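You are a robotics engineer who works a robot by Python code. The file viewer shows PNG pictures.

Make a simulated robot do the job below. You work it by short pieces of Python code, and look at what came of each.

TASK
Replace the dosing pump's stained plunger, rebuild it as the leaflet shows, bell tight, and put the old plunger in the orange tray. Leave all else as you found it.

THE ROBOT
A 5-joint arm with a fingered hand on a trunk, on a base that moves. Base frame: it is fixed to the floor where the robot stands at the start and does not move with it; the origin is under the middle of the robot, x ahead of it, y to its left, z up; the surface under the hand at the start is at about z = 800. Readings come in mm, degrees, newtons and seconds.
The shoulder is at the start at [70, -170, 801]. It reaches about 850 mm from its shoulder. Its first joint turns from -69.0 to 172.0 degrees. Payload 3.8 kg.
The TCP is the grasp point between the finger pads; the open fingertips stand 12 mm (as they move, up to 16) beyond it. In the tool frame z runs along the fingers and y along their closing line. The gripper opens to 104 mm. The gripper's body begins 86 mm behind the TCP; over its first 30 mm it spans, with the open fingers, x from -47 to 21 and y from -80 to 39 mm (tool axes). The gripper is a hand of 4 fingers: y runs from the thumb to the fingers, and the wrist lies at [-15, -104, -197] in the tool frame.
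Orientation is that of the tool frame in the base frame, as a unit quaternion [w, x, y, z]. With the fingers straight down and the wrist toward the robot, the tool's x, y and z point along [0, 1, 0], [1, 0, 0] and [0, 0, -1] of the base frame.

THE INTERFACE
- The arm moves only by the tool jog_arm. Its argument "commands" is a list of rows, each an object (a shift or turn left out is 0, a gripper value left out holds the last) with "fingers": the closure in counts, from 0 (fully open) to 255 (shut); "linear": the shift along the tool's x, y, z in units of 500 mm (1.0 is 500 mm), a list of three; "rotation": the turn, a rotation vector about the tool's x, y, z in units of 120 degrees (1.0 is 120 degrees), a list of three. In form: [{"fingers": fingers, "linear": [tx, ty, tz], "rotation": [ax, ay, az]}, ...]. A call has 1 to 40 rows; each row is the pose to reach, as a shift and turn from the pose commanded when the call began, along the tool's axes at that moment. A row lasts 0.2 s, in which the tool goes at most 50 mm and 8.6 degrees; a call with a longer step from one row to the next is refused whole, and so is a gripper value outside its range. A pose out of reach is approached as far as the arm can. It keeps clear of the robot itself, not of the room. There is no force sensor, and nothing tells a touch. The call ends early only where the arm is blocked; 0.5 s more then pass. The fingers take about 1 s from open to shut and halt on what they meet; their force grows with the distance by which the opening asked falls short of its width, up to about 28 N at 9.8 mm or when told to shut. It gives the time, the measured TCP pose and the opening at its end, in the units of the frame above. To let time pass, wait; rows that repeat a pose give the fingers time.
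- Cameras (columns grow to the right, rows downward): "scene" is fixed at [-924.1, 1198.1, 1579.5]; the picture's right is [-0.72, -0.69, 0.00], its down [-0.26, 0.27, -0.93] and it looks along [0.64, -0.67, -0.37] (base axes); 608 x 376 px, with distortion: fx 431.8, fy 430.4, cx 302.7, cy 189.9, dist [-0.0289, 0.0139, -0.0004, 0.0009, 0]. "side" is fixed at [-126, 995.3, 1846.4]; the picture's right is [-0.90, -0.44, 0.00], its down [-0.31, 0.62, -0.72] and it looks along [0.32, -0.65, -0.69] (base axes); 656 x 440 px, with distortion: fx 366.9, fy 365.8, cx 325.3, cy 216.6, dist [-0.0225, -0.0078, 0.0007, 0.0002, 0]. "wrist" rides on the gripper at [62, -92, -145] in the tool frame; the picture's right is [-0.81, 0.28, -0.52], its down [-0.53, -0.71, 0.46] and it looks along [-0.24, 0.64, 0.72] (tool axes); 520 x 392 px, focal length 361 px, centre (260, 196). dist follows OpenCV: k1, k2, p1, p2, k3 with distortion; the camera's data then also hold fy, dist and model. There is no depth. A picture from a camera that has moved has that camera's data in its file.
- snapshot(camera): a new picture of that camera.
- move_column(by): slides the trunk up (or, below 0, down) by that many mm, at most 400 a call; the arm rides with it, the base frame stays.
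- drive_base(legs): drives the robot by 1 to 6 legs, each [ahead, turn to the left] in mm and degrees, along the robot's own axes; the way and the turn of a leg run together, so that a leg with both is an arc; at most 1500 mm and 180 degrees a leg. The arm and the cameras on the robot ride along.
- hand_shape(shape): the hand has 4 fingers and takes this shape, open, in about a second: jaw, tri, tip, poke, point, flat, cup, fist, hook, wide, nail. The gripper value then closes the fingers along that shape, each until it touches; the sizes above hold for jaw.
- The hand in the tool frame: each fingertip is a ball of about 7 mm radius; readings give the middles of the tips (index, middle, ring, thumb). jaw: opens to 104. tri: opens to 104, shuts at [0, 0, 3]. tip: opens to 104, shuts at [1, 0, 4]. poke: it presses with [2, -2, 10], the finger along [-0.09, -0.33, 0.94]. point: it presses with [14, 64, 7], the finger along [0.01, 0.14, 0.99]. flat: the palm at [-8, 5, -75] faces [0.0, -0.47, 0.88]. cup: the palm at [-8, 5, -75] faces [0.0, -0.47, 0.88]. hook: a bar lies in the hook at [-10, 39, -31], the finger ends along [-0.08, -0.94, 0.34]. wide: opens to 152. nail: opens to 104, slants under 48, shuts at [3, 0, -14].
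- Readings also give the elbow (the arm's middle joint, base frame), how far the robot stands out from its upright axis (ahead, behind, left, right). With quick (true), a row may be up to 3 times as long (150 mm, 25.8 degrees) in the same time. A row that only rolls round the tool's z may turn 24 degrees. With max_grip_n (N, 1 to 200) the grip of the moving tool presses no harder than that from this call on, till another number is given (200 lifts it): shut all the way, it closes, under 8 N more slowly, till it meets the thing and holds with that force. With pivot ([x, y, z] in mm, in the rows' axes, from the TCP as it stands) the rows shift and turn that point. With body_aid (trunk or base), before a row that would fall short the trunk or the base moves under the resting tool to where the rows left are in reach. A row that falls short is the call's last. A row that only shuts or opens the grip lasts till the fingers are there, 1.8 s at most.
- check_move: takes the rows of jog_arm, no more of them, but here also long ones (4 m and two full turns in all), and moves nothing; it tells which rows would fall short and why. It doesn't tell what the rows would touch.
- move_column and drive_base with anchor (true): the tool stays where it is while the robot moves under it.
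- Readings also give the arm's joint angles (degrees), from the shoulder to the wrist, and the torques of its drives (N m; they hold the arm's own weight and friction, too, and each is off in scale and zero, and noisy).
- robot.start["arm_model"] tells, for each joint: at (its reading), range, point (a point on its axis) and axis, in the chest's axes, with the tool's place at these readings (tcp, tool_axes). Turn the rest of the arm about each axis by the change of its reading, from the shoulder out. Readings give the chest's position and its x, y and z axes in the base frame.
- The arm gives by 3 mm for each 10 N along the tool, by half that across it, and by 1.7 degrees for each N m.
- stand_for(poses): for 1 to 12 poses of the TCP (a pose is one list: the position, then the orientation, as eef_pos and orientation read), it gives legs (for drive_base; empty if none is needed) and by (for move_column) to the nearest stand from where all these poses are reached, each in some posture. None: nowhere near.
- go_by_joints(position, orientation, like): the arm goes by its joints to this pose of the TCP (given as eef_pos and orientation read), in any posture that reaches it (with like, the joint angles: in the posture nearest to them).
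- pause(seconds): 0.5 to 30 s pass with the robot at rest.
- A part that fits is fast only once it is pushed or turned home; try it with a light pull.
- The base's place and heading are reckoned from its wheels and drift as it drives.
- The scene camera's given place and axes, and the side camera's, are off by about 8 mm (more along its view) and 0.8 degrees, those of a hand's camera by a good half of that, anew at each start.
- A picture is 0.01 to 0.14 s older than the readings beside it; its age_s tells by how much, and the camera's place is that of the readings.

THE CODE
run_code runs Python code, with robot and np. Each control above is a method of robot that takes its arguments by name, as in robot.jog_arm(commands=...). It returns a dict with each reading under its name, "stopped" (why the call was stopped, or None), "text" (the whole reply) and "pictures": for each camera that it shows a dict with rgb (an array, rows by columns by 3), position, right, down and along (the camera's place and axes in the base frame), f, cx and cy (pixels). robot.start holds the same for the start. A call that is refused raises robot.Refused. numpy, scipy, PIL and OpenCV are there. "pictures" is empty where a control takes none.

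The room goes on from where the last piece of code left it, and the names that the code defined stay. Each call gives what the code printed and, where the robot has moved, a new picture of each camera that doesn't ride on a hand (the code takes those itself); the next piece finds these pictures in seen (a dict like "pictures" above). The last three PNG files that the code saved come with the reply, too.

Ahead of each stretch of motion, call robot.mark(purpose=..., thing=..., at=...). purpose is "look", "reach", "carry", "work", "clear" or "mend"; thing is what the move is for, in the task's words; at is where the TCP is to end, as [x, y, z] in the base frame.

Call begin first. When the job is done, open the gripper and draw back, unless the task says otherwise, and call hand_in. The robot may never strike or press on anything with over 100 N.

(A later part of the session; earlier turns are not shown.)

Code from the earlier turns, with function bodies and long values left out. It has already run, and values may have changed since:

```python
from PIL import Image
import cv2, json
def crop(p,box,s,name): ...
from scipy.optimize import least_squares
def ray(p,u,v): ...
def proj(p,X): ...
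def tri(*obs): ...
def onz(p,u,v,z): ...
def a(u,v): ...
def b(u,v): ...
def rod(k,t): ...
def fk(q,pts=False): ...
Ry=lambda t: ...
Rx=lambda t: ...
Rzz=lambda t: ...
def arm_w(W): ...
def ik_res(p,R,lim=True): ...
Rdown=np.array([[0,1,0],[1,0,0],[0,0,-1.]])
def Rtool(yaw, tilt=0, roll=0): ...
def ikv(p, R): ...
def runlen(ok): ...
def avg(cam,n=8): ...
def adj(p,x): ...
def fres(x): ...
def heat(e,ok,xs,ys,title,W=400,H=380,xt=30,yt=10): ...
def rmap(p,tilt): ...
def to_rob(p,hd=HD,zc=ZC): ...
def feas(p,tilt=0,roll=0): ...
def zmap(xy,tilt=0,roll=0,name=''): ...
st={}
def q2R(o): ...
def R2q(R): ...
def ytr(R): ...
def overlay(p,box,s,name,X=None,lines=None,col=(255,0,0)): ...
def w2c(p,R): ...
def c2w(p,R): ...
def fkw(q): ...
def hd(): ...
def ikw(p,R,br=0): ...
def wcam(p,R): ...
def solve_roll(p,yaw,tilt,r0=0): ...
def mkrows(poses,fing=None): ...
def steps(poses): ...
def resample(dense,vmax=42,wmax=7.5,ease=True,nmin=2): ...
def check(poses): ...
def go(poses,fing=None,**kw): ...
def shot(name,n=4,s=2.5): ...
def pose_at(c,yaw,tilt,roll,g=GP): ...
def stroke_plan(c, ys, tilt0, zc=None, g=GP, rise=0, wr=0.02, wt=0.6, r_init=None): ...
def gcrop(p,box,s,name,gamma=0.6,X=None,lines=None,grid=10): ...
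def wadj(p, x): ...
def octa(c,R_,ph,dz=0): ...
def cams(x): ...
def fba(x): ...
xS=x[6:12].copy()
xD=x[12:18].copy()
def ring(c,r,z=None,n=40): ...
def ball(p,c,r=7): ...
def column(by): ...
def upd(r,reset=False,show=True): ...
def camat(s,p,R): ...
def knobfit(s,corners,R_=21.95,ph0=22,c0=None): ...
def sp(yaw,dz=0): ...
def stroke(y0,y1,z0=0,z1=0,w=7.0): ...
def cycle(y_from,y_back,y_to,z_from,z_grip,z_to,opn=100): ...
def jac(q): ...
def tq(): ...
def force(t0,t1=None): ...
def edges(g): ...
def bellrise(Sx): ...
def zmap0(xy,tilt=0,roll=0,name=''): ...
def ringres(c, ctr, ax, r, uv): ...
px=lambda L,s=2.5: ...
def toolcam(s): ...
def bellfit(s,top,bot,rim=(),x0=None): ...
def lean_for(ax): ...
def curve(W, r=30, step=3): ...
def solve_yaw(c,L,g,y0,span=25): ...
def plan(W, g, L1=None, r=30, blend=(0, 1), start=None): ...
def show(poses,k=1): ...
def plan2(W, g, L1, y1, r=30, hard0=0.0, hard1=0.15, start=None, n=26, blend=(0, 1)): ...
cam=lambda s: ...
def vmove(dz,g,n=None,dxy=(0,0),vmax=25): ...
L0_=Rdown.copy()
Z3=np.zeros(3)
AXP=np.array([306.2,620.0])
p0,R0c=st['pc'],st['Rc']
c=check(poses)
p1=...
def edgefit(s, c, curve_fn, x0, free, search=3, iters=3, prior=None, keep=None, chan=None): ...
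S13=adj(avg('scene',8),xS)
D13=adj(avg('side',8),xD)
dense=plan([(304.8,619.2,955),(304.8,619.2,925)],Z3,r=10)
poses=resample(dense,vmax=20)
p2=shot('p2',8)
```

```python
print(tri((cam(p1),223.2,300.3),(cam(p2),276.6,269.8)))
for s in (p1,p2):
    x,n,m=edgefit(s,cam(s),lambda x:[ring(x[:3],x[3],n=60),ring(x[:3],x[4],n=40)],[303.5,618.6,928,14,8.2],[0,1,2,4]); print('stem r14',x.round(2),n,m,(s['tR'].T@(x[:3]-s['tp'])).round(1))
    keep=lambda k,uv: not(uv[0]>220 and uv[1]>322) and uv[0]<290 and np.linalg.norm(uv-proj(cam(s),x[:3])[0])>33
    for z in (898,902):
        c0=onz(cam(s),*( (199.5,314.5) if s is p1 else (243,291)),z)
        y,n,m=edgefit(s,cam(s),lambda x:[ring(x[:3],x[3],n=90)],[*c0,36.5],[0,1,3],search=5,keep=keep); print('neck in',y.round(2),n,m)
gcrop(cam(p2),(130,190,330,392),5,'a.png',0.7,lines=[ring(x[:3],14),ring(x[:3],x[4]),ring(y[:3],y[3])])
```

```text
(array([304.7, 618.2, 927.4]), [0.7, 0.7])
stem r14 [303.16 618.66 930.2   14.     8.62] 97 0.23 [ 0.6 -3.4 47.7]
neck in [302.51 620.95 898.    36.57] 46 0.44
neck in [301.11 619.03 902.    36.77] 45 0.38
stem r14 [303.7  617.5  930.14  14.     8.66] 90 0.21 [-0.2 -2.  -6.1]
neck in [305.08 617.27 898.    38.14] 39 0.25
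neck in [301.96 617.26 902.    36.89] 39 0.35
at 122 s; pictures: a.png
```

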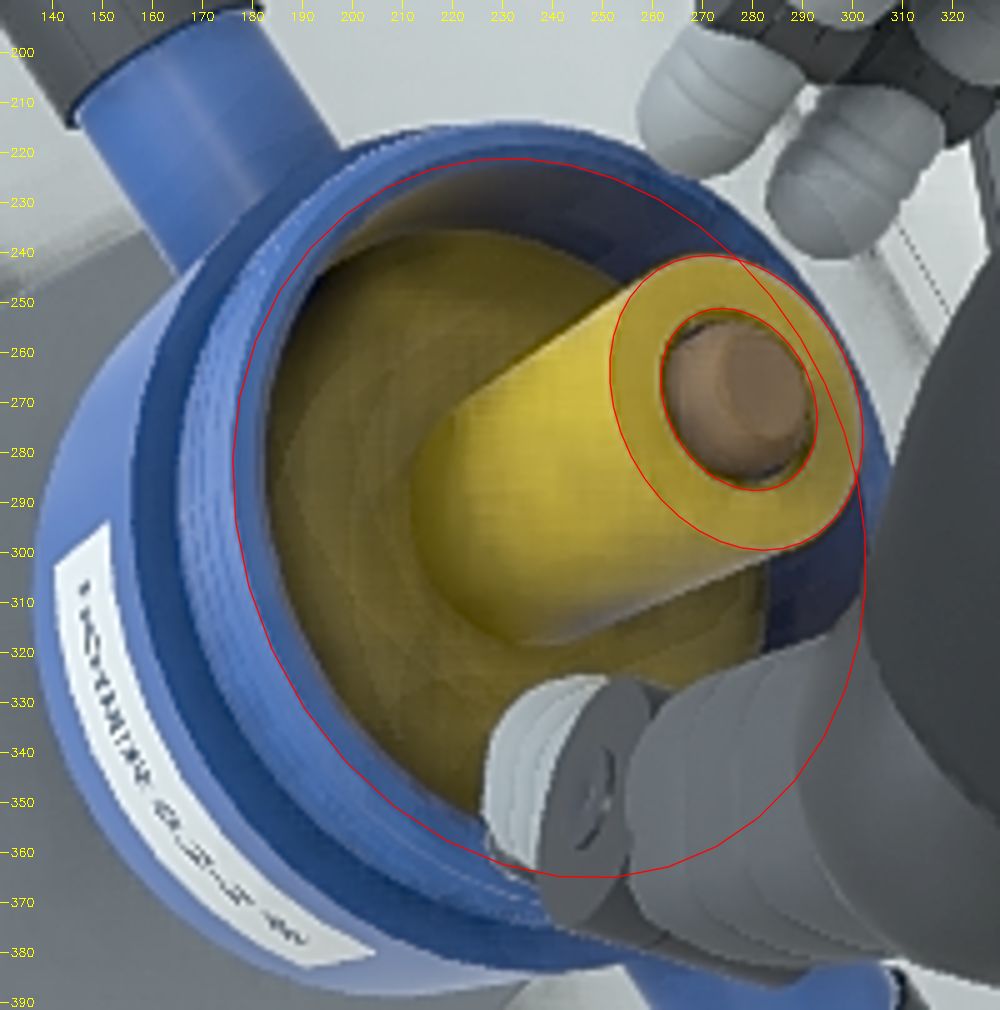

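```python
yv=st['Rc'][:,1]; AX1=(st['pc']-1.2*yv)[:2]; print(AX1)
pz=vmove(-3.5,Z3,2,dxy=(-1.2*yv[0],-1.2*yv[1])); go(pz+[pz[-1]],[135,150,255],max_grip_n=20); print(st['r']['fingertips']); p3=shot('p3',4); T0_=tq(); PIS_GRASP=(st['pc'].copy(),st['Rc'].copy())
robot.mark(purpose='carry',thing='yellow piston (lift out and park on the table)',at=[383,437,815])
dense=plan([(*AX1,1008)],Z3); poses=resample(dense,vmax=16); go(poses); print(force(T0_),st['r']['fingertips']); p4=shot('p4',6)
S14=adj(avg('scene',8),xS); gcrop(S14,(125,180,200,290),10,'a.png',0.7)
```

```text
[304.05549039 618.25888075]
t 124.1 p [304.9, 618.5, 920.9] ytr [52.2  0.2 -0.2] w 20.6 q [  9.6  30.9  68.4 -57.6  57.3] chest [-0.7, 0.7, 1470.0] base [1.7, 3.2, 109.0] tq [ 7.3   7.04  4.46  0.12 -0.02]  
  err [ 0.8  0.2 -0.6] [-0.3 -0.  -0.1] travel [-923.0, 17.0]
[[8.4, 17.6, 4.2], [-9.0, 18.8, 4.3], [-24.9, -6.9, -61.3], [-0.8, -16.4, 2.7]]
t 126.2 p [304.7, 618.8, 1006.5] ytr [38.7  0.2 -0.1] w 18.7 q [ 11.1  34.6  83.3 -81.   67.7] chest [-0.8, 0.6, 1470.0] base [1.7, 3.2, 109.0] tq [8.41 7.01 4.97 0.29 0.01]  
  err [ 0.6  0.5 -1.5] [-0.2  0.1 -0. ] travel [-923.0, 17.0]
[-0.67  0.33  1.22 -0.  ] [[8.2, 15.9, 4.3], [-9.0, 18.8, 4.3], [-24.9, -3.8, -66.4], [0.1, -15.2, 3.5]]
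at 126 s; pictures: scene, side, p3.png, p4.png, a.png
```

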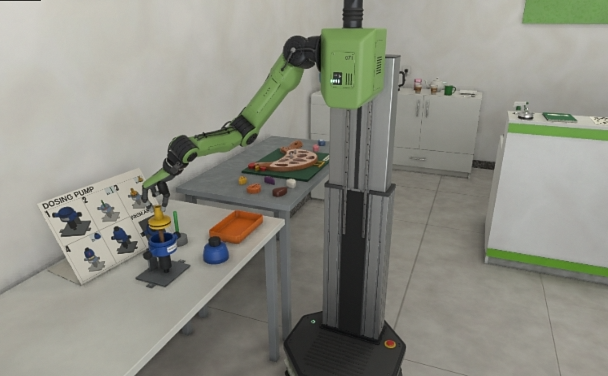

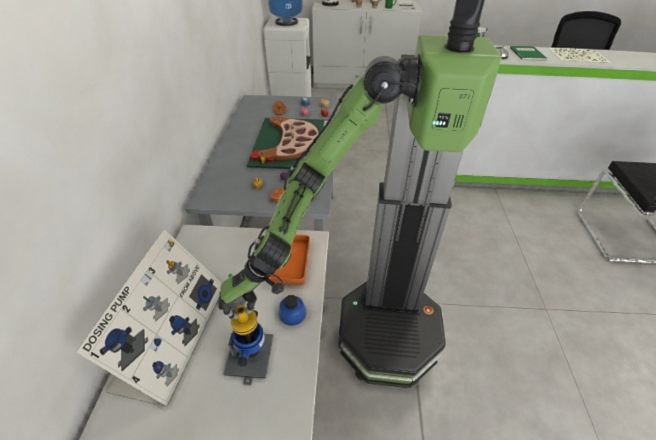

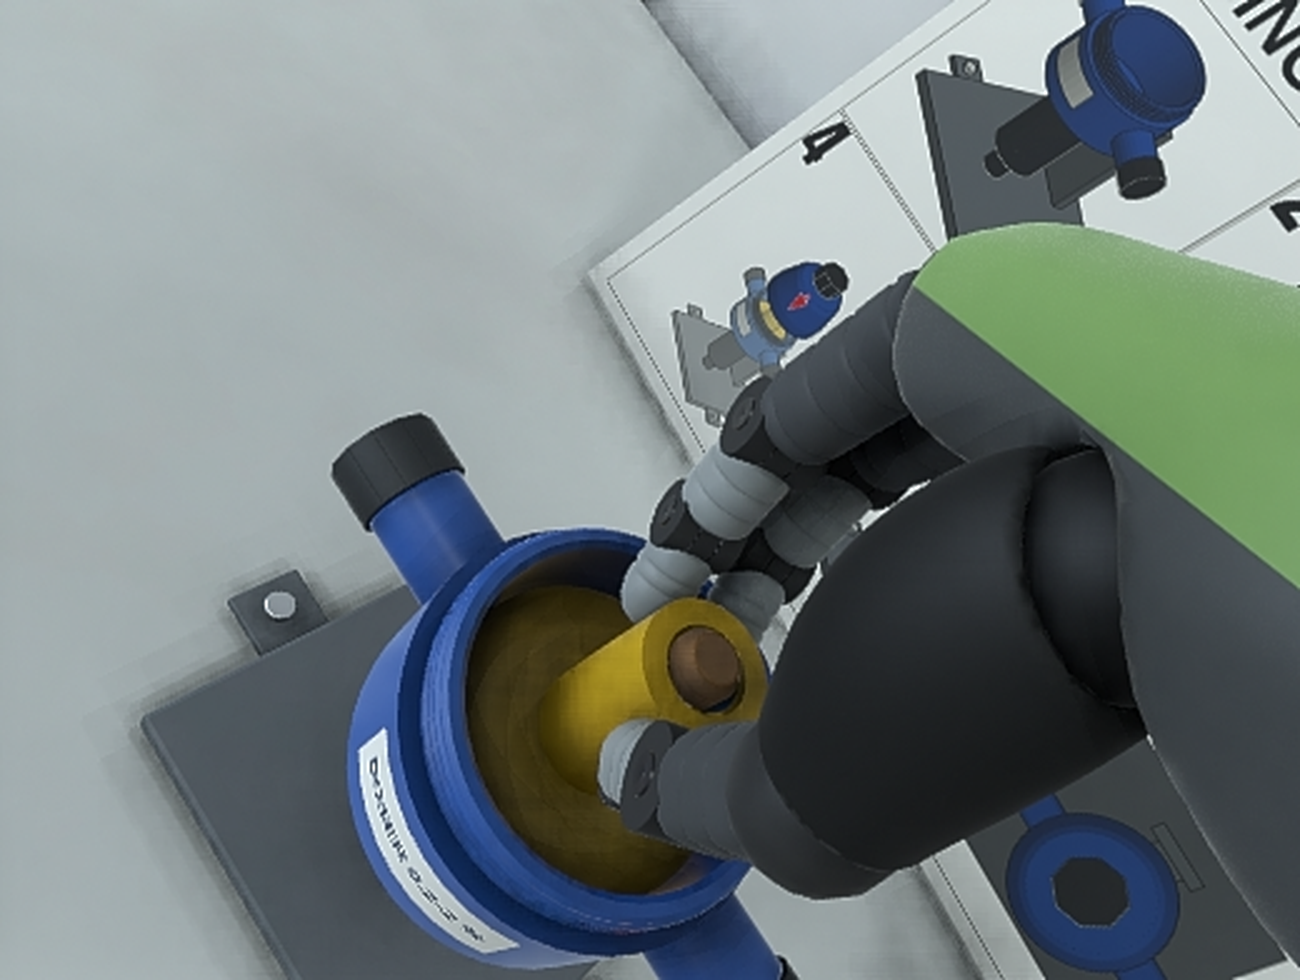

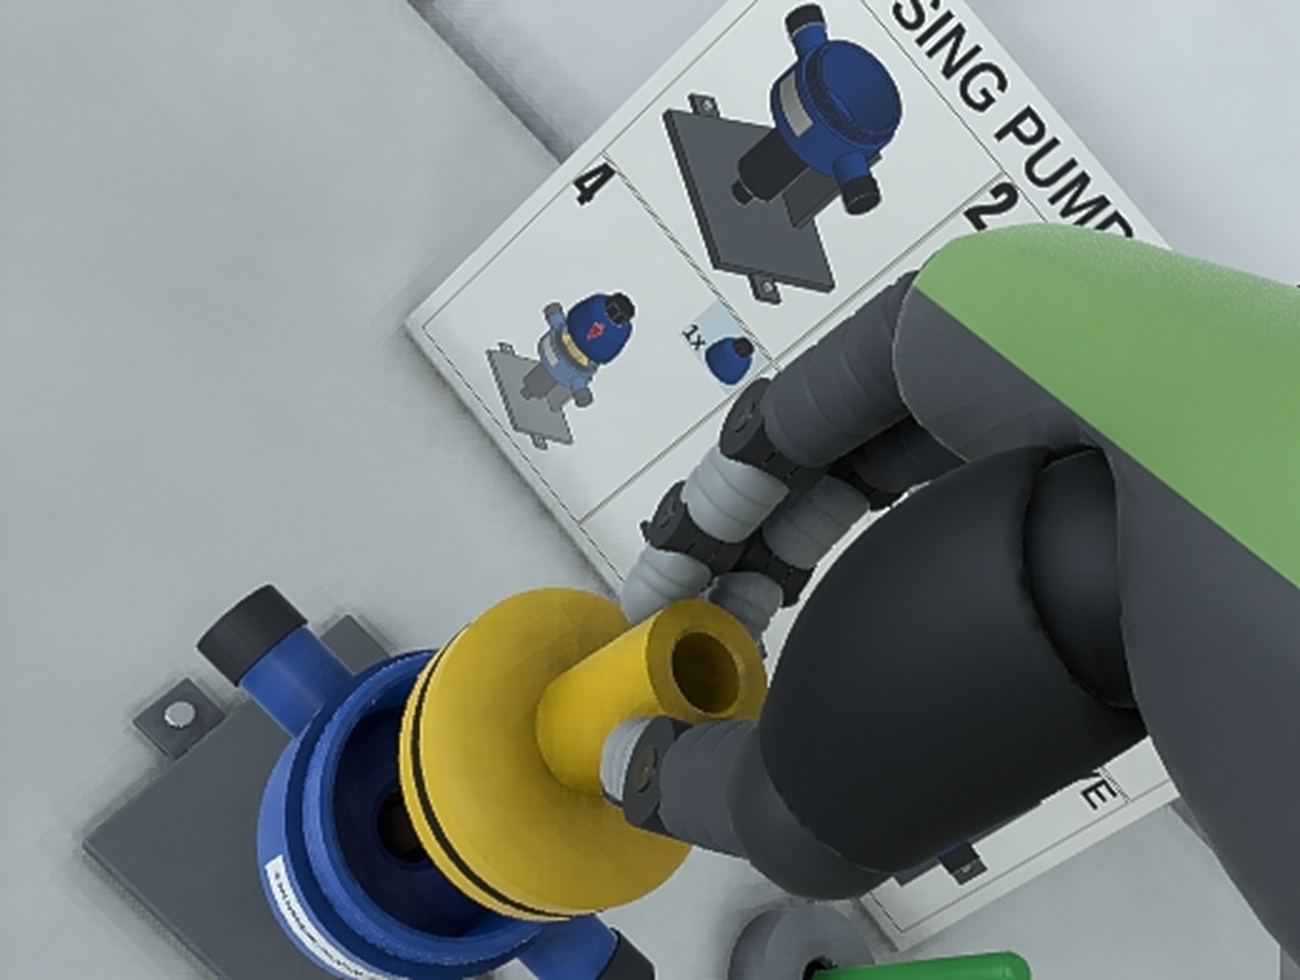

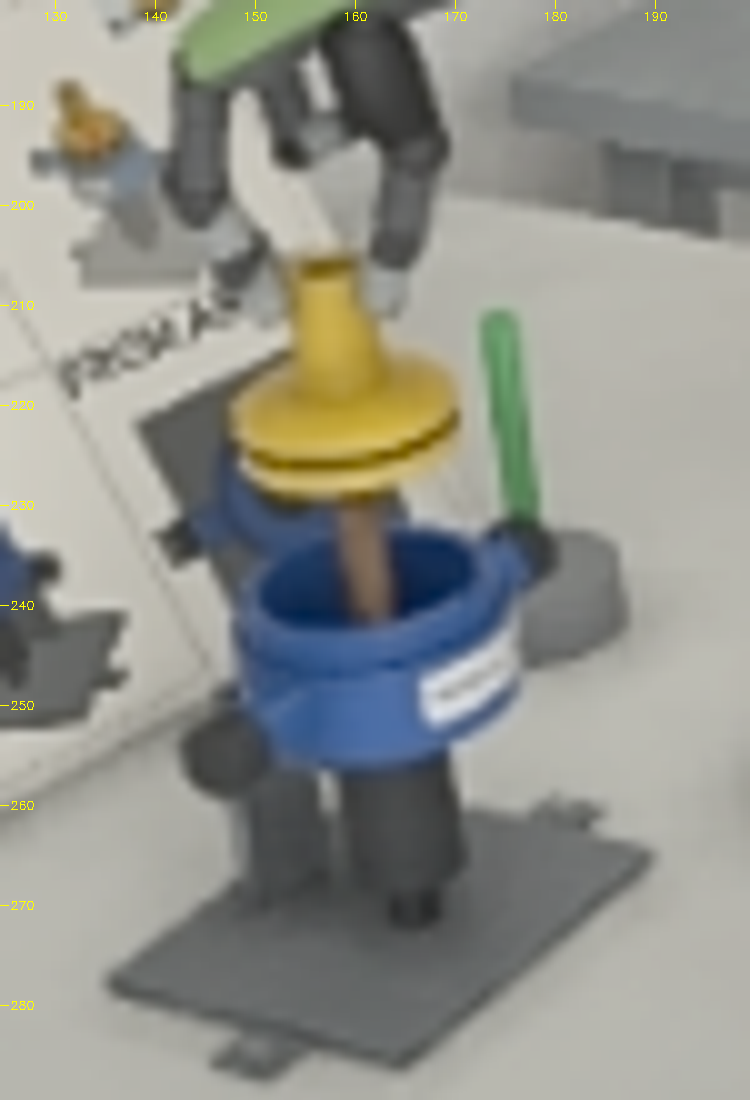

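```python
def ring_ax(c,ax,r,n=60):
    u=np.cross(ax,[1,0,0.]); u/=np.linalg.norm(u); v=np.cross(ax,u); a_=np.linspace(0,2*np.pi,n)[:,None]; return c+r*(np.cos(a_)*u+np.sin(a_)*v)
def axv(a_,b_): v=np.array([a_,b_,1.]); return v/np.linalg.norm(v)
tc=toolcam(p4)
x,n,m=edgefit(p4,tc,lambda x:[ring_ax(x[:3],axv(0,0),14),ring_ax(x[:3],axv(0,0),8.63)],[-.2,-.5,-9.3],[0,1,2],keep=lambda k,uv:uv[1]<284 and uv[0]<303); print(x.round(2),n,m); PTOP=x.copy()
L_=[ring_ax(PTOP,axv(0,0),14)]+[ring_ax(PTOP+[0,0,h],axv(0,0),r) for h,r in ((47,14),(50,34.5),(66,34.5))]
gcrop(tc,(150,220,320,380),6,'a.png',0.8,lines=L_)
PP_=np.array([380,432.]); GPI=PTOP+[0,0,66]
dense=plan2([(PP_[0]-22,PP_[1]+52,945),(PP_[0],PP_[1],850),(PP_[0],PP_[1],774)],GPI,L0_,55,r=[70,50])
poses=resample(dense,vmax=32,wmax=7); show(poses,2); print([(p+R@GPI).round().tolist() for p,R in poses]); c=check(poses); print(c)
```

```text
[-3.83  2.01 -3.86] 70 0.22
max e 0.01 max lean 4.1 ok True yaw [38.7 64.8]
[ 315.  588. 1008.] [31.8 -0.2 -0.1] [  7.  36.  89. -86.  76.] -0.01 True
[ 335.  534. 1006.] [21.8 -2.  -0.5] [ -2.  39.  97. -94.  89.] 0.01 True
[352. 483. 987.] [22.8 -4.  -0.7] [-14.  42. 103. -91.  96.] 0.04 True
[365. 452. 948.] [34.6 -2.9 -0.3] [-24.  45. 102. -74.  95.] 0.01 True
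[372. 439. 912.] [47.1 -1.  -0.1] [-29.  45.  96. -57.  88.] -0.0 True
[376. 432. 868.] [59.7  0.   0. ] [-28.  41.  86. -40.  75.] -0.04 True
[376. 432. 836.] [64.8 -0.  -0. ] [-25.  38.  77. -30.  67.] 0.0 True
[[312.0, 607.0, 946.0], [319.0, 586.0, 946.0], [330.0, 559.0, 945.0], [340.0, 531.0, 944.0], [350.0, 505.0, 938.0], [360.0, 481.0, 925.0], [367.0, 463.0, 905.0], [372.0, 452.0, 886.0], [375.0, 444.0, 868.0], [377.0, 438.0, 850.0], [379.0, 434.0, 830.0], [380.0, 432.0, 806.0], [380.0, 432.0, 784.0], [380.0, 432.0, 774.0]]
every row is in reach
at 126 s; pictures: scene, side, a.png
```

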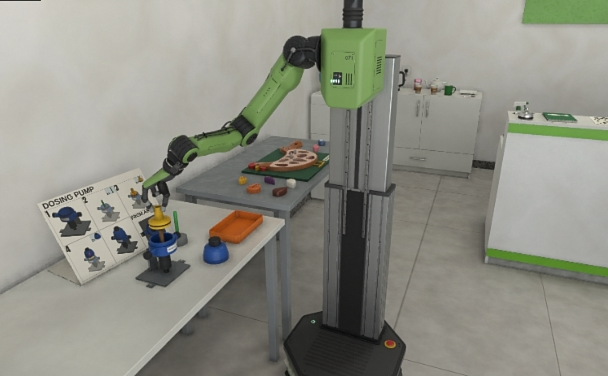

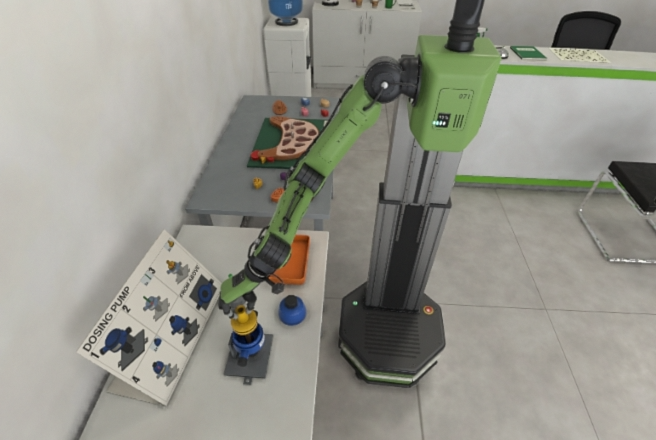

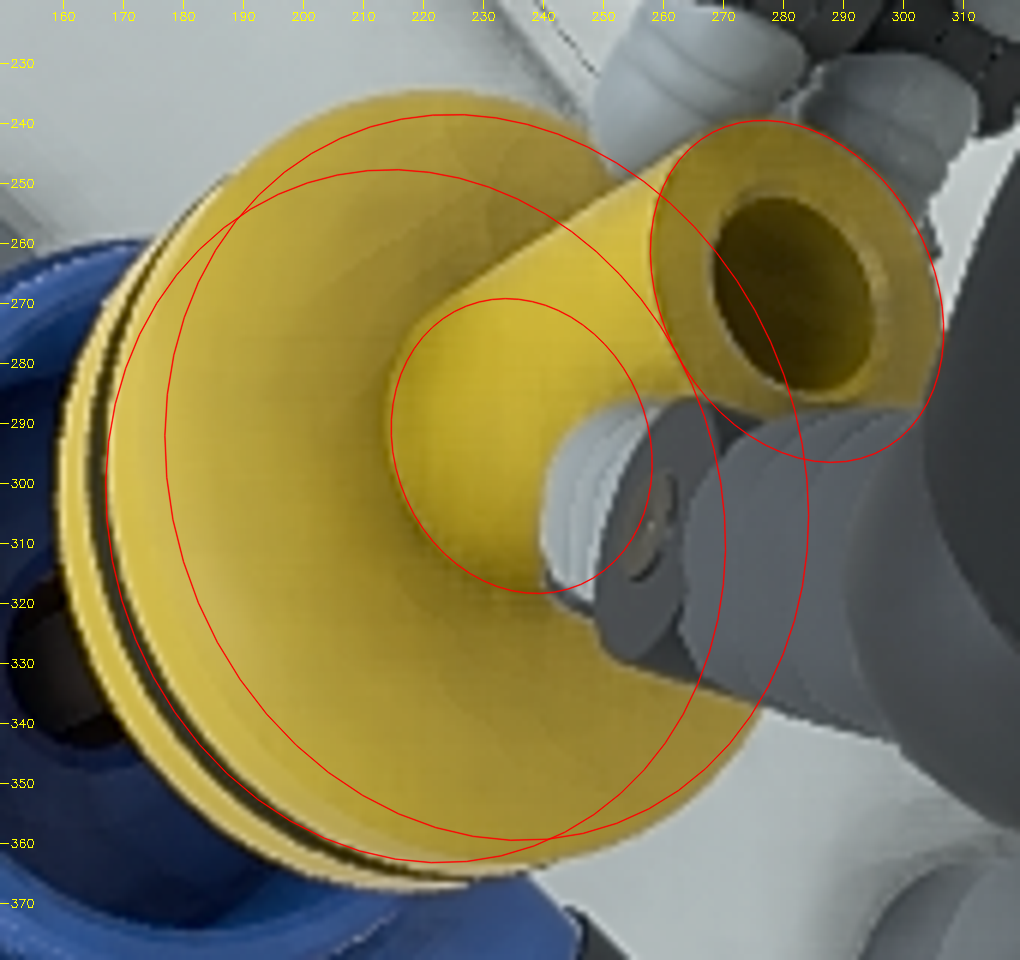

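```python
x,n,m=edgefit(p4,tc,lambda x:[ring_ax(x[:3],axv(0,0),14)],[-.2,-.5,-9.3],[0,1],keep=lambda k,uv:uv[1]<284 and uv[0]<303); print(x.round(2),n,m); PTOP=x.copy()
low=[(159,300),(162,275),(170,257),(163,328),(175,349),(195,363),(215,367.5)]
r=least_squares(lambda z:np.r_[ringres(tc,PTOP+[0,0,z[0]],axv(0,0),z[1],low)],[66,35]); print(r.x,r.fun.round(1))
GPI=PTOP+[0,0,r.x[0]]
dense=plan2([(PP_[0]-22,PP_[1]+52,945),(PP_[0],PP_[1],850),(PP_[0],PP_[1],775)],GPI,L0_,55,r=[70,50])
poses=resample(dense,vmax=32,wmax=7); c=check(poses); print(c)
if c.startswith('every') and 60<r.x[0]<72:
    go(poses); T_free=tq(); p5=shot('p5',4); S15=adj(avg('scene',8),xS); D15=adj(avg('side',8),xD); bot=st['p']+st['R']@GPI; print(bot)
    A=gcrop(S15,(160,200,260,290),8,None,0.8,lines=[ring(bot,35.5)]); B=gcrop(D15,(220,250,320,340),8,None,0.8,lines=[ring(bot,35.5)])
    Image.fromarray(np.hstack([A,B])).save('a.png')
```

```text
[-1.71 -1.72 -9.3 ] 25 0.15
[57.28614004 39.49777245] [ 0.4  0.9  1.5  0.9  0.6 -1.1 -3.1]
max e 0.0 max lean 3.8 ok True yaw [38.7 64.7]
every row is in reach
at 126 s; pictures: scene, side
```

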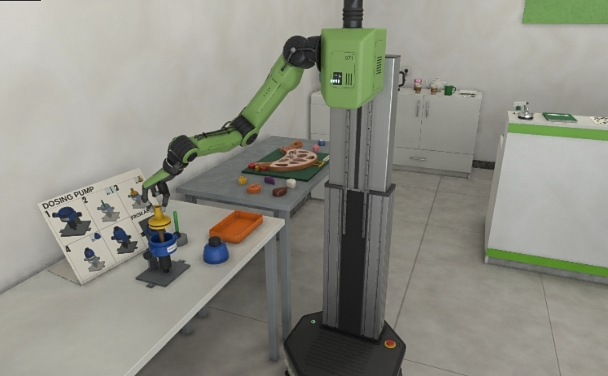

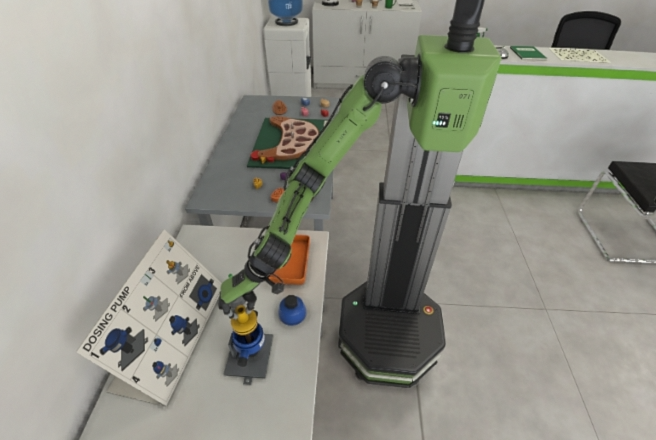

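```python
for R_ in (35.5,36.3):
    def f(z):
        ax=axv(z[0],z[1]); return np.r_[ringres(tc,PTOP+ax*z[2],ax,R_,low),ringres(tc,PTOP+ax*z[3],ax,R_,[(167.5,300),(170.5,275),(180,256),(172,328),(183,346),(203,360)]),(z[2]-66)/3]
    r=least_squares(f,[0,0,66,55]); print(R_,r.x.round(3),r.fun.round(1))
PAX=axv(r.x[0],r.x[1]); GPI=PTOP+PAX*66; print(GPI)
bot=st['p']+st['R']@GPI; top=st['p']+st['R']@PTOP
gcrop(S14,(135,195,185,245),16,'a.png',0.8,lines=[ring(bot,36),ring(top,14)])
```

```text
35.5 [ 0.056 -0.013 64.838 53.076] [-0.9  0.2  1.9 -0.2  0.3 -0.1 -0.2 -0.8 -1.  -0.9  0.7  1.   0.3 -0.4]
36.3 [ 0.04   0.004 65.506 53.1  ] [-0.8  0.2  1.7 -0.   0.4 -0.1 -0.4 -0.8 -1.1 -1.1  0.7  1.   0.2 -0.2]
[ 0.94288768 -1.44251347 56.64611269]
at 126 s; pictures: a.png
```

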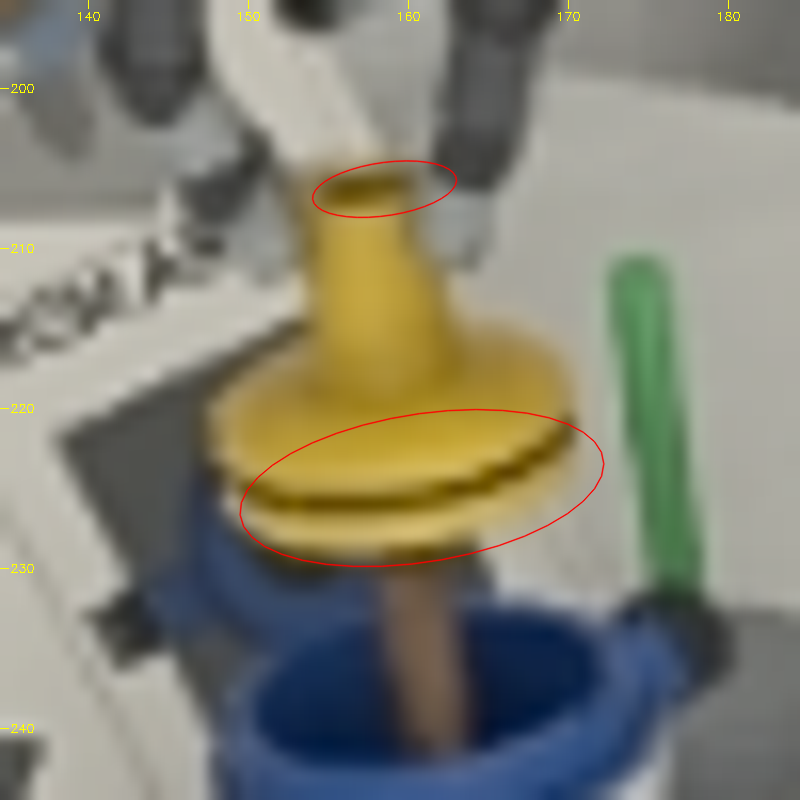

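```python
GPI=PTOP+PAX*63; LP=lean_for(axv(0.025,0))
dense=plan2([(PP_[0]-22,PP_[1]+52,948),(PP_[0],PP_[1],850),(PP_[0],PP_[1],773)],GPI,LP,55,r=[70,50])
poses=resample(dense,vmax=32,wmax=7); c=check(poses); print(c)
if c.startswith('every'):
    go(poses); T_free=tq(); p5=shot('p5',4); S15=adj(avg('scene',8),xS); D15=adj(avg('side',8),xD); bot=st['p']+st['R']@GPI; print(bot)
    A=gcrop(S15,(160,200,260,290),8,None,0.8,lines=[ring(bot,35.5)]); B=gcrop(D15,(220,250,320,340),8,None,0.8,lines=[ring(bot,35.5)])
    Image.fromarray(np.hstack([A,B])).save('a.png')
```

```text
max e 0.01 max lean 4.2 ok True yaw [38.7 66.4]
every row is in reach
t 129.5 p [380.3, 433.1, 827.5] ytr [66.5  0.  -1.6] w 18.4 q [-22.5  36.5  73.1 -28.8  63.1] chest [-0.6, 0.3, 1470.0] base [1.7, 3.1, 109.0] tq [ 1.76  7.34  2.75  0.26 -0.09]  
  err [ 0.2 -0.4  0.8] [-0.1 -0.2  0.1] travel [-923.0, 17.0]
[380.3697123  431.47274052 773.85012083]
at 129 s; pictures: scene, side, p5.png, a.png
```

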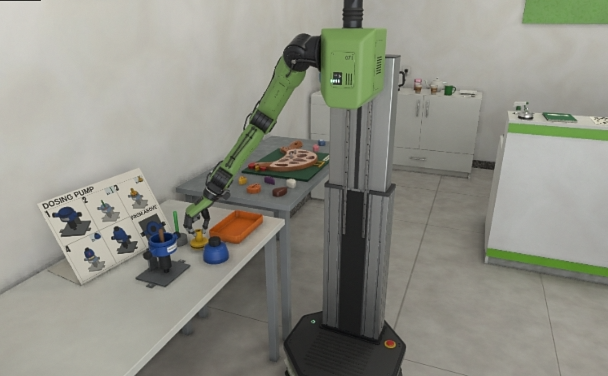

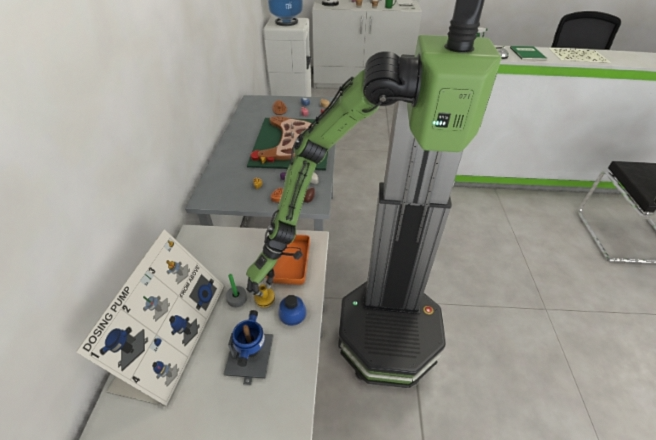

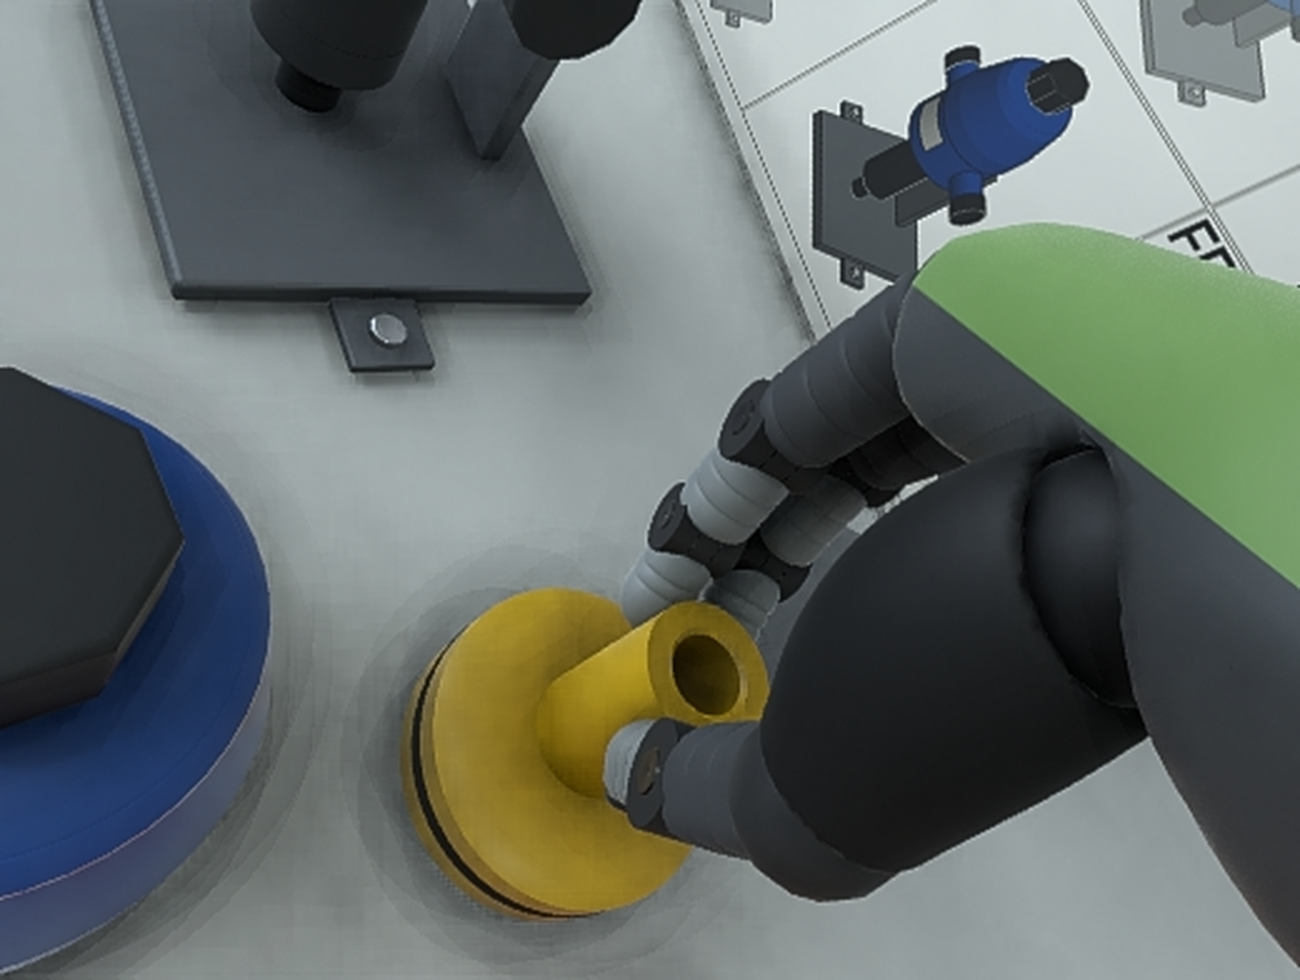

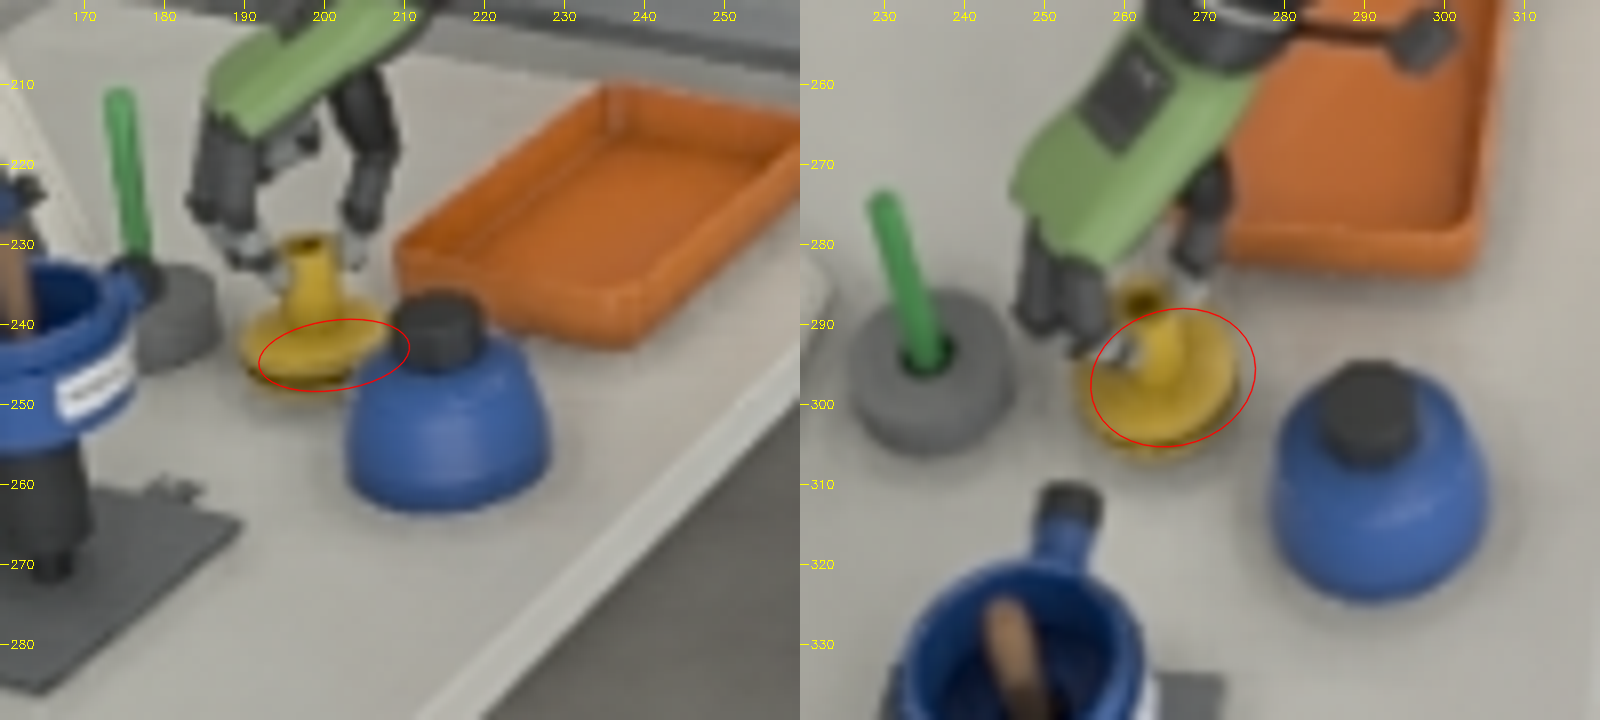

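```python
go(vmove(-6,GPI,2)); print(force(T_free)); p6=shot('p6',3)
```

```text
t 130.2 p [379.9, 434.1, 820.8] ytr [66.8  0.2 -1.7] w 18.4 q [-21.6  35.9  71.3 -27.5  61.9] chest [-0.8, 0.4, 1470.0] base [1.7, 3.2, 109.0] tq [ 1.7   7.06  2.74  0.43 -0.11]  
  err [-0.2  0.6  0.1] [-0.3 -0.1 -0.1] travel [-923.0, 17.0]
[-0.31  1.18 -2.15  0.06]
at 130 s; pictures: scene, side, p6.png
```

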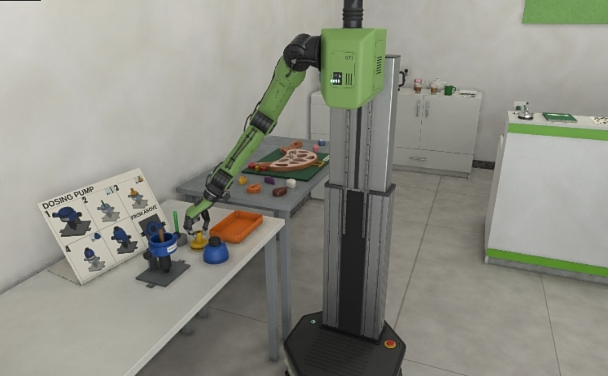

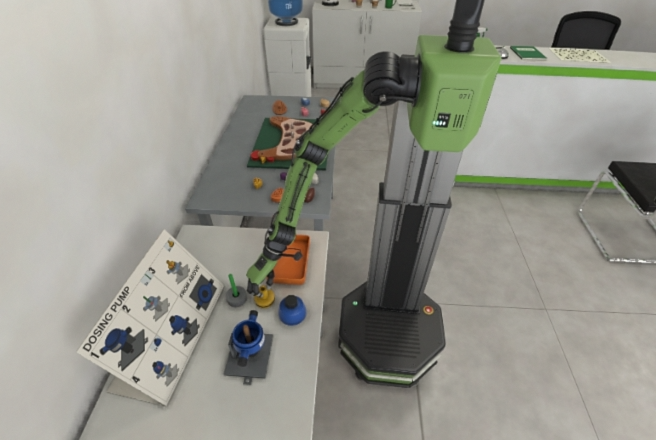

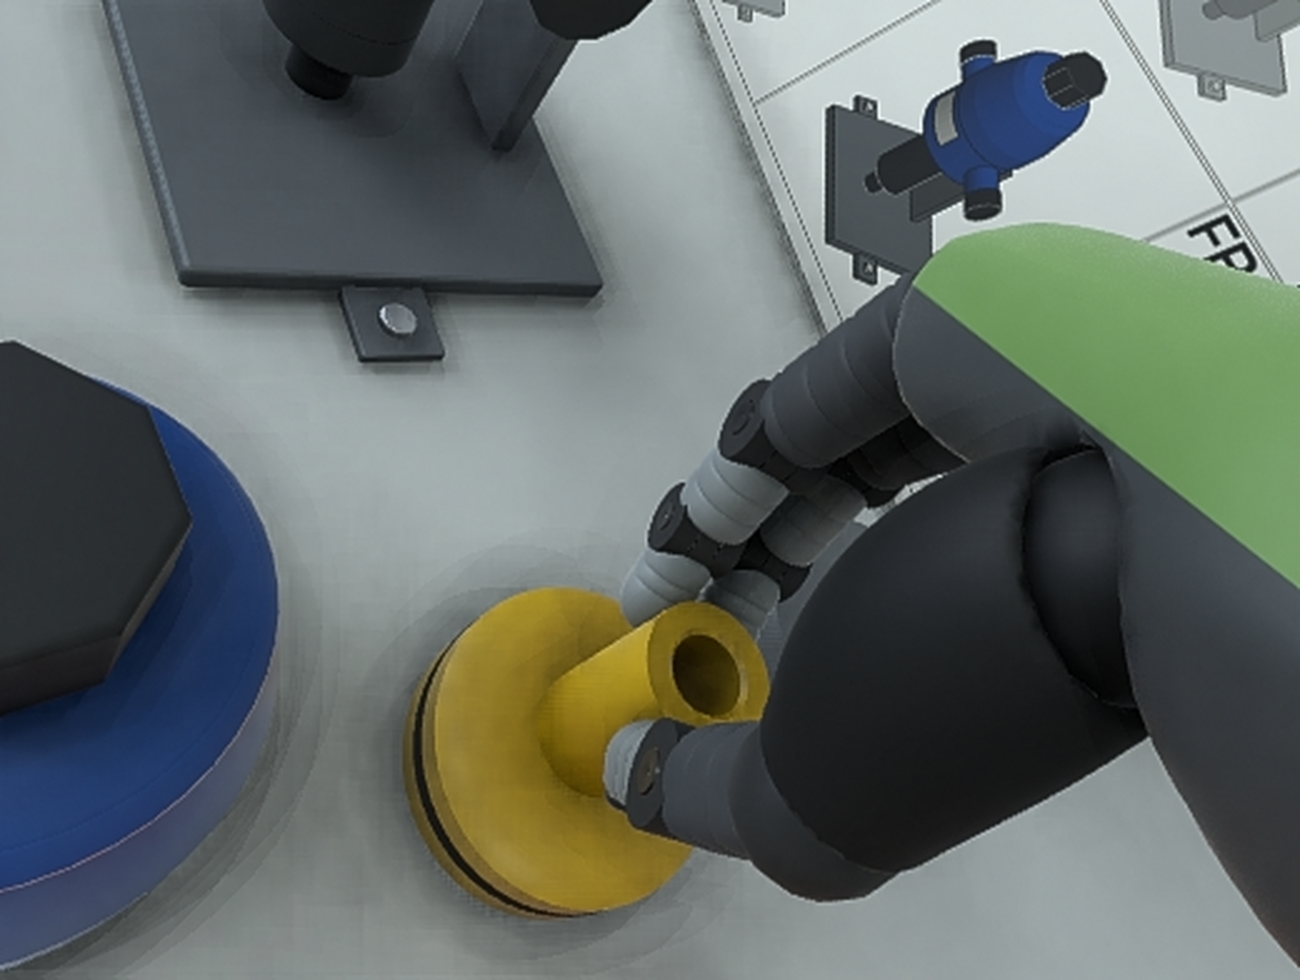

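```python
p0,R0c=st['pc'].copy(),st['Rc'].copy(); PIS_PARK=(p0.copy(),R0c.copy())
dense=plan2([(p0[0],p0[1],905),(345,520,975),(AX1[0],AX1[1],975),(AX1[0],AX1[1],921.5)],Z3,L0_,52,r=[45,40,28],hard0=0.1,hard1=0.12,n=34)
mv=resample(dense,vmax=34,wmax=7); poses=[(p0-[0,0,1.2],R0c),(p0-[0,0,1.2],R0c)]+mv; show(poses,2); c=check(poses); print(c)
if c.startswith('every'):
    robot.mark(purpose='reach',thing='old stained plunger',at=[304,618,921])
    go(poses,[255,130]+[130]*(len(mv)-4)+[140,150,155,155]); o1=shot('o1',6); print(st['r']['fingertips'])
    gcrop(o1,(130,190,330,392),5,'a.png',0.5)
```

```text
max e 0.01 max lean 2.2 ok True yaw [66.9 52.3]
[380. 434. 819.] [66.9 -0.  -1.4] [-22.  36.  71. -27.  62.] -0.03 True
[380. 434. 855.] [62.5  0.  -1.4] [-26.  40.  82. -37.  71.] -0.02 True
[377. 442. 900.] [49.6 -0.7 -1.3] [-27.  43.  93. -54.  84.] -0.01 True
[367. 466. 931.] [36.7 -2.  -1.3] [-21.  42.  96. -71.  90.] 0.02 True
[348. 512. 965.] [27.6 -1.8 -1. ] [ -8.  39.  95. -84.  88.] 0.02 True
[324. 569. 975.] [34.3 -0.3 -0.4] [  2.  36.  88. -80.  77.] -0.01 True
[304. 617. 956.] [47.  0. -0.] [  9.  33.  76. -67.  62.] -0.03 True
[304. 618. 922.] [52.3  0.   0. ] [  9.  31.  69. -58.  58.] -0.0 True
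every row is in reach
t 134.8 p [304.4, 619.4, 921.7] ytr [52.4 -0.1  0. ] w 38.9 q [  9.4  30.9  68.5 -57.2  57.3] chest [-0.7, 0.3, 1470.0] base [1.7, 3.2, 109.0] tq [7.88 6.77 4.09 0.51 0.  ]  
  err [0.3 1.1 0.2] [ 0.1 -0.   0.2] travel [-923.0, 17.0]
[[8.5, 26.7, 4.2], [-8.0, 28.0, 4.3], [-24.9, -6.3, -54.5], [0.3, -28.5, 2.8]]
at 135 s; pictures: scene, side, o1.png, a.png
```

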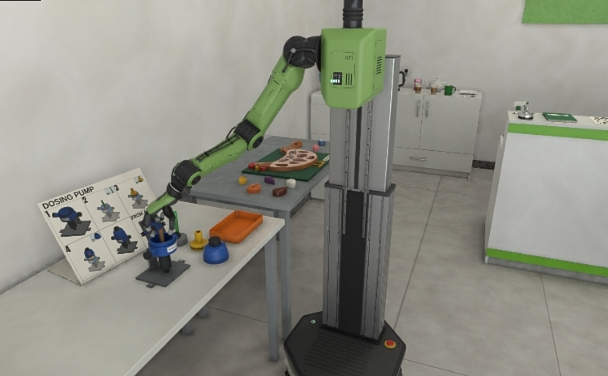

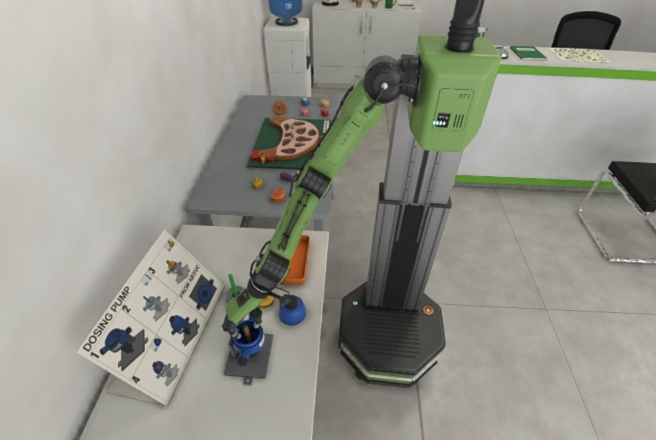

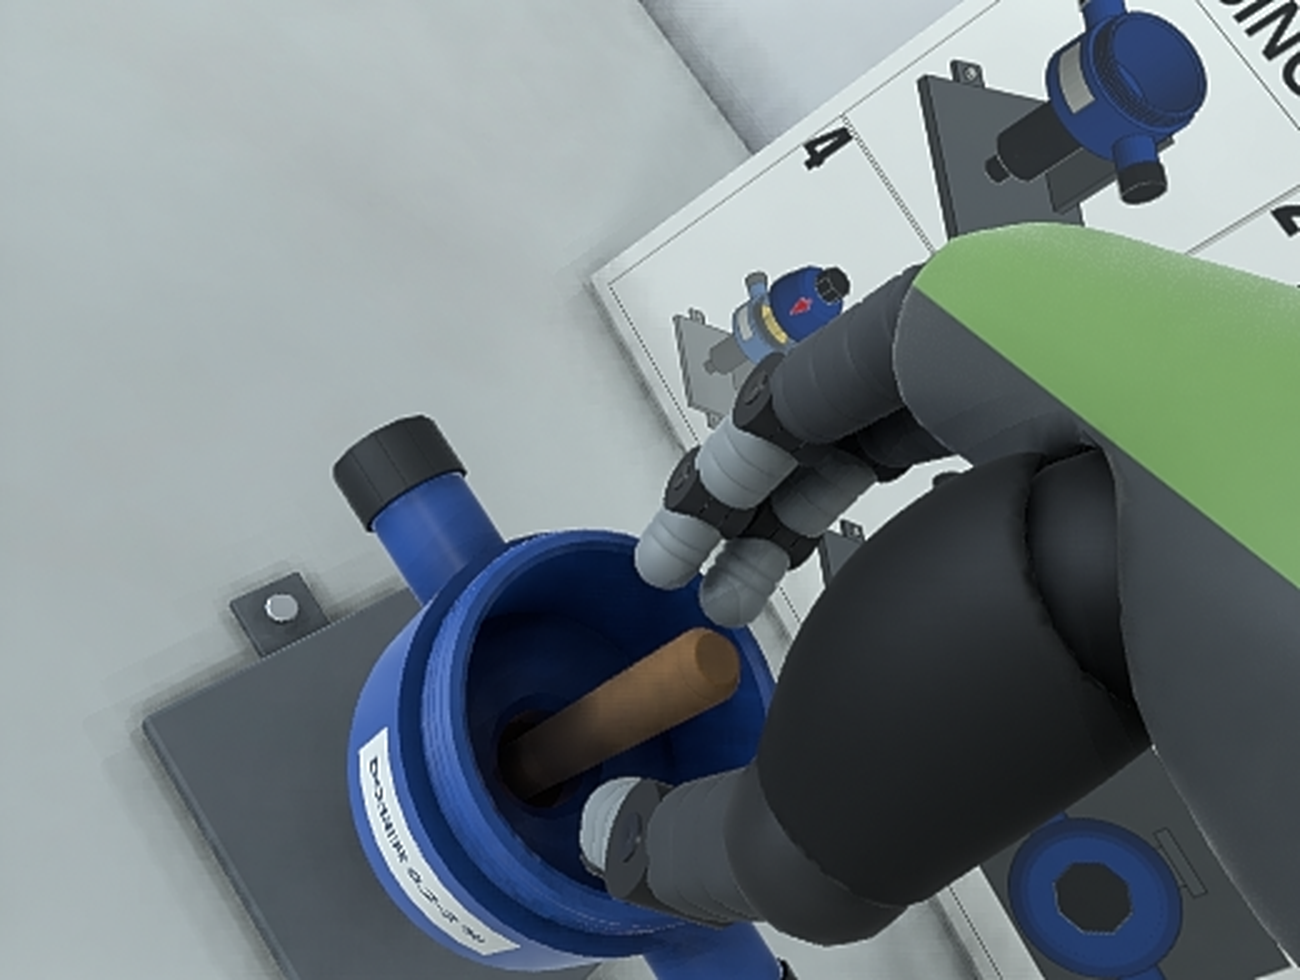

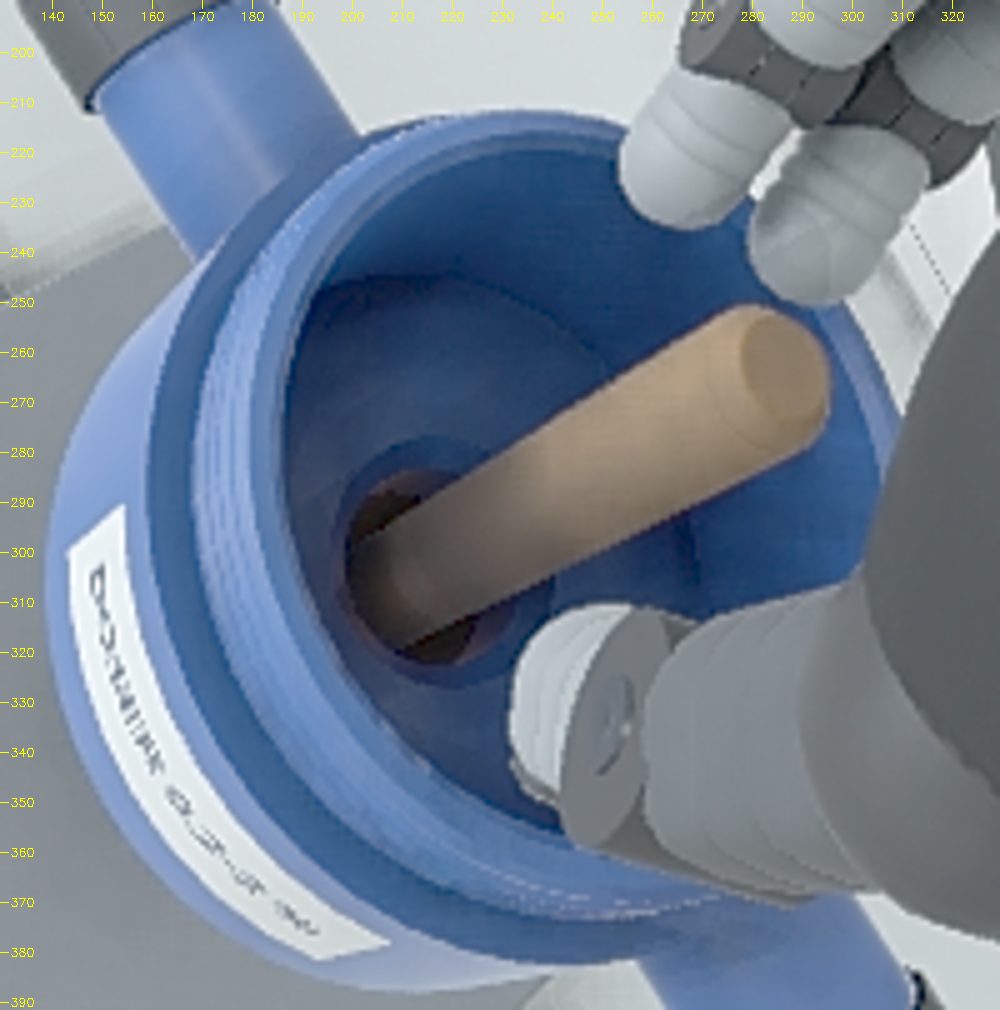

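```python
PL_GRASP=(st['pc'].copy(),st['Rc'].copy()); T0_=tq()
go([PL_GRASP],[255],max_grip_n=22); print(st['r']['fingertips'],force(T0_)); o2=shot('o2',4); T0_=tq()
robot.mark(purpose='carry',thing='old stained plunger (to the orange tray)',at=[393,247,800])
dense=plan([(*AX1,1048)],Z3); poses=resample(dense,vmax=18); go(poses); print(force(T0_),st['r']['fingertips']); o3=shot('o3',8)
S16=adj(avg('scene',8),xS); gcrop(S16,(125,170,200,280),9,'a.png',0.7)
```

```text
t 137.4 p [303.9, 618.8, 921.3] ytr [52.4 -0.2  0.1] w 5.5 q [  9.3  31.   68.6 -57.2  57.4] chest [-0.7, 0.5, 1470.0] base [1.7, 3.2, 109.0] tq [ 8.39  6.49  4.56  0.43 -0.03]  
  err [-0.2  0.5 -0.2] [ 0.2 -0.1  0.2] travel [-923.0, 17.0]
[[8.9, 5.1, 4.0], [-8.9, 8.3, 4.3], [-25.3, -6.1, -63.5], [1.4, -12.2, 2.0]] [-1.04 -1.65  2.09  0.02]
t 139.9 p [301.7, 618.4, 1047.2] ytr [32.5  0.2 -0.3] w 5.5 q [ 13.7  35.7  87.8 -91.1  71.2] chest [-0.9, 0.7, 1470.0] base [1.7, 3.2, 109.0] tq [ 8.67  7.7   4.76  0.34 -0.03]  
  err [-2.4  0.1 -0.8] [-0.4  0.1  0. ] travel [-923.0, 17.0]
[ 1.25 -0.42  1.86 -0.01] [[8.6, 6.8, 3.0], [-9.2, 9.5, 3.3], [-25.5, -3.4, -66.1], [-0.4, -11.1, 2.0]]
at 140 s; pictures: scene, side, o2.png, o3.png, a.png
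```

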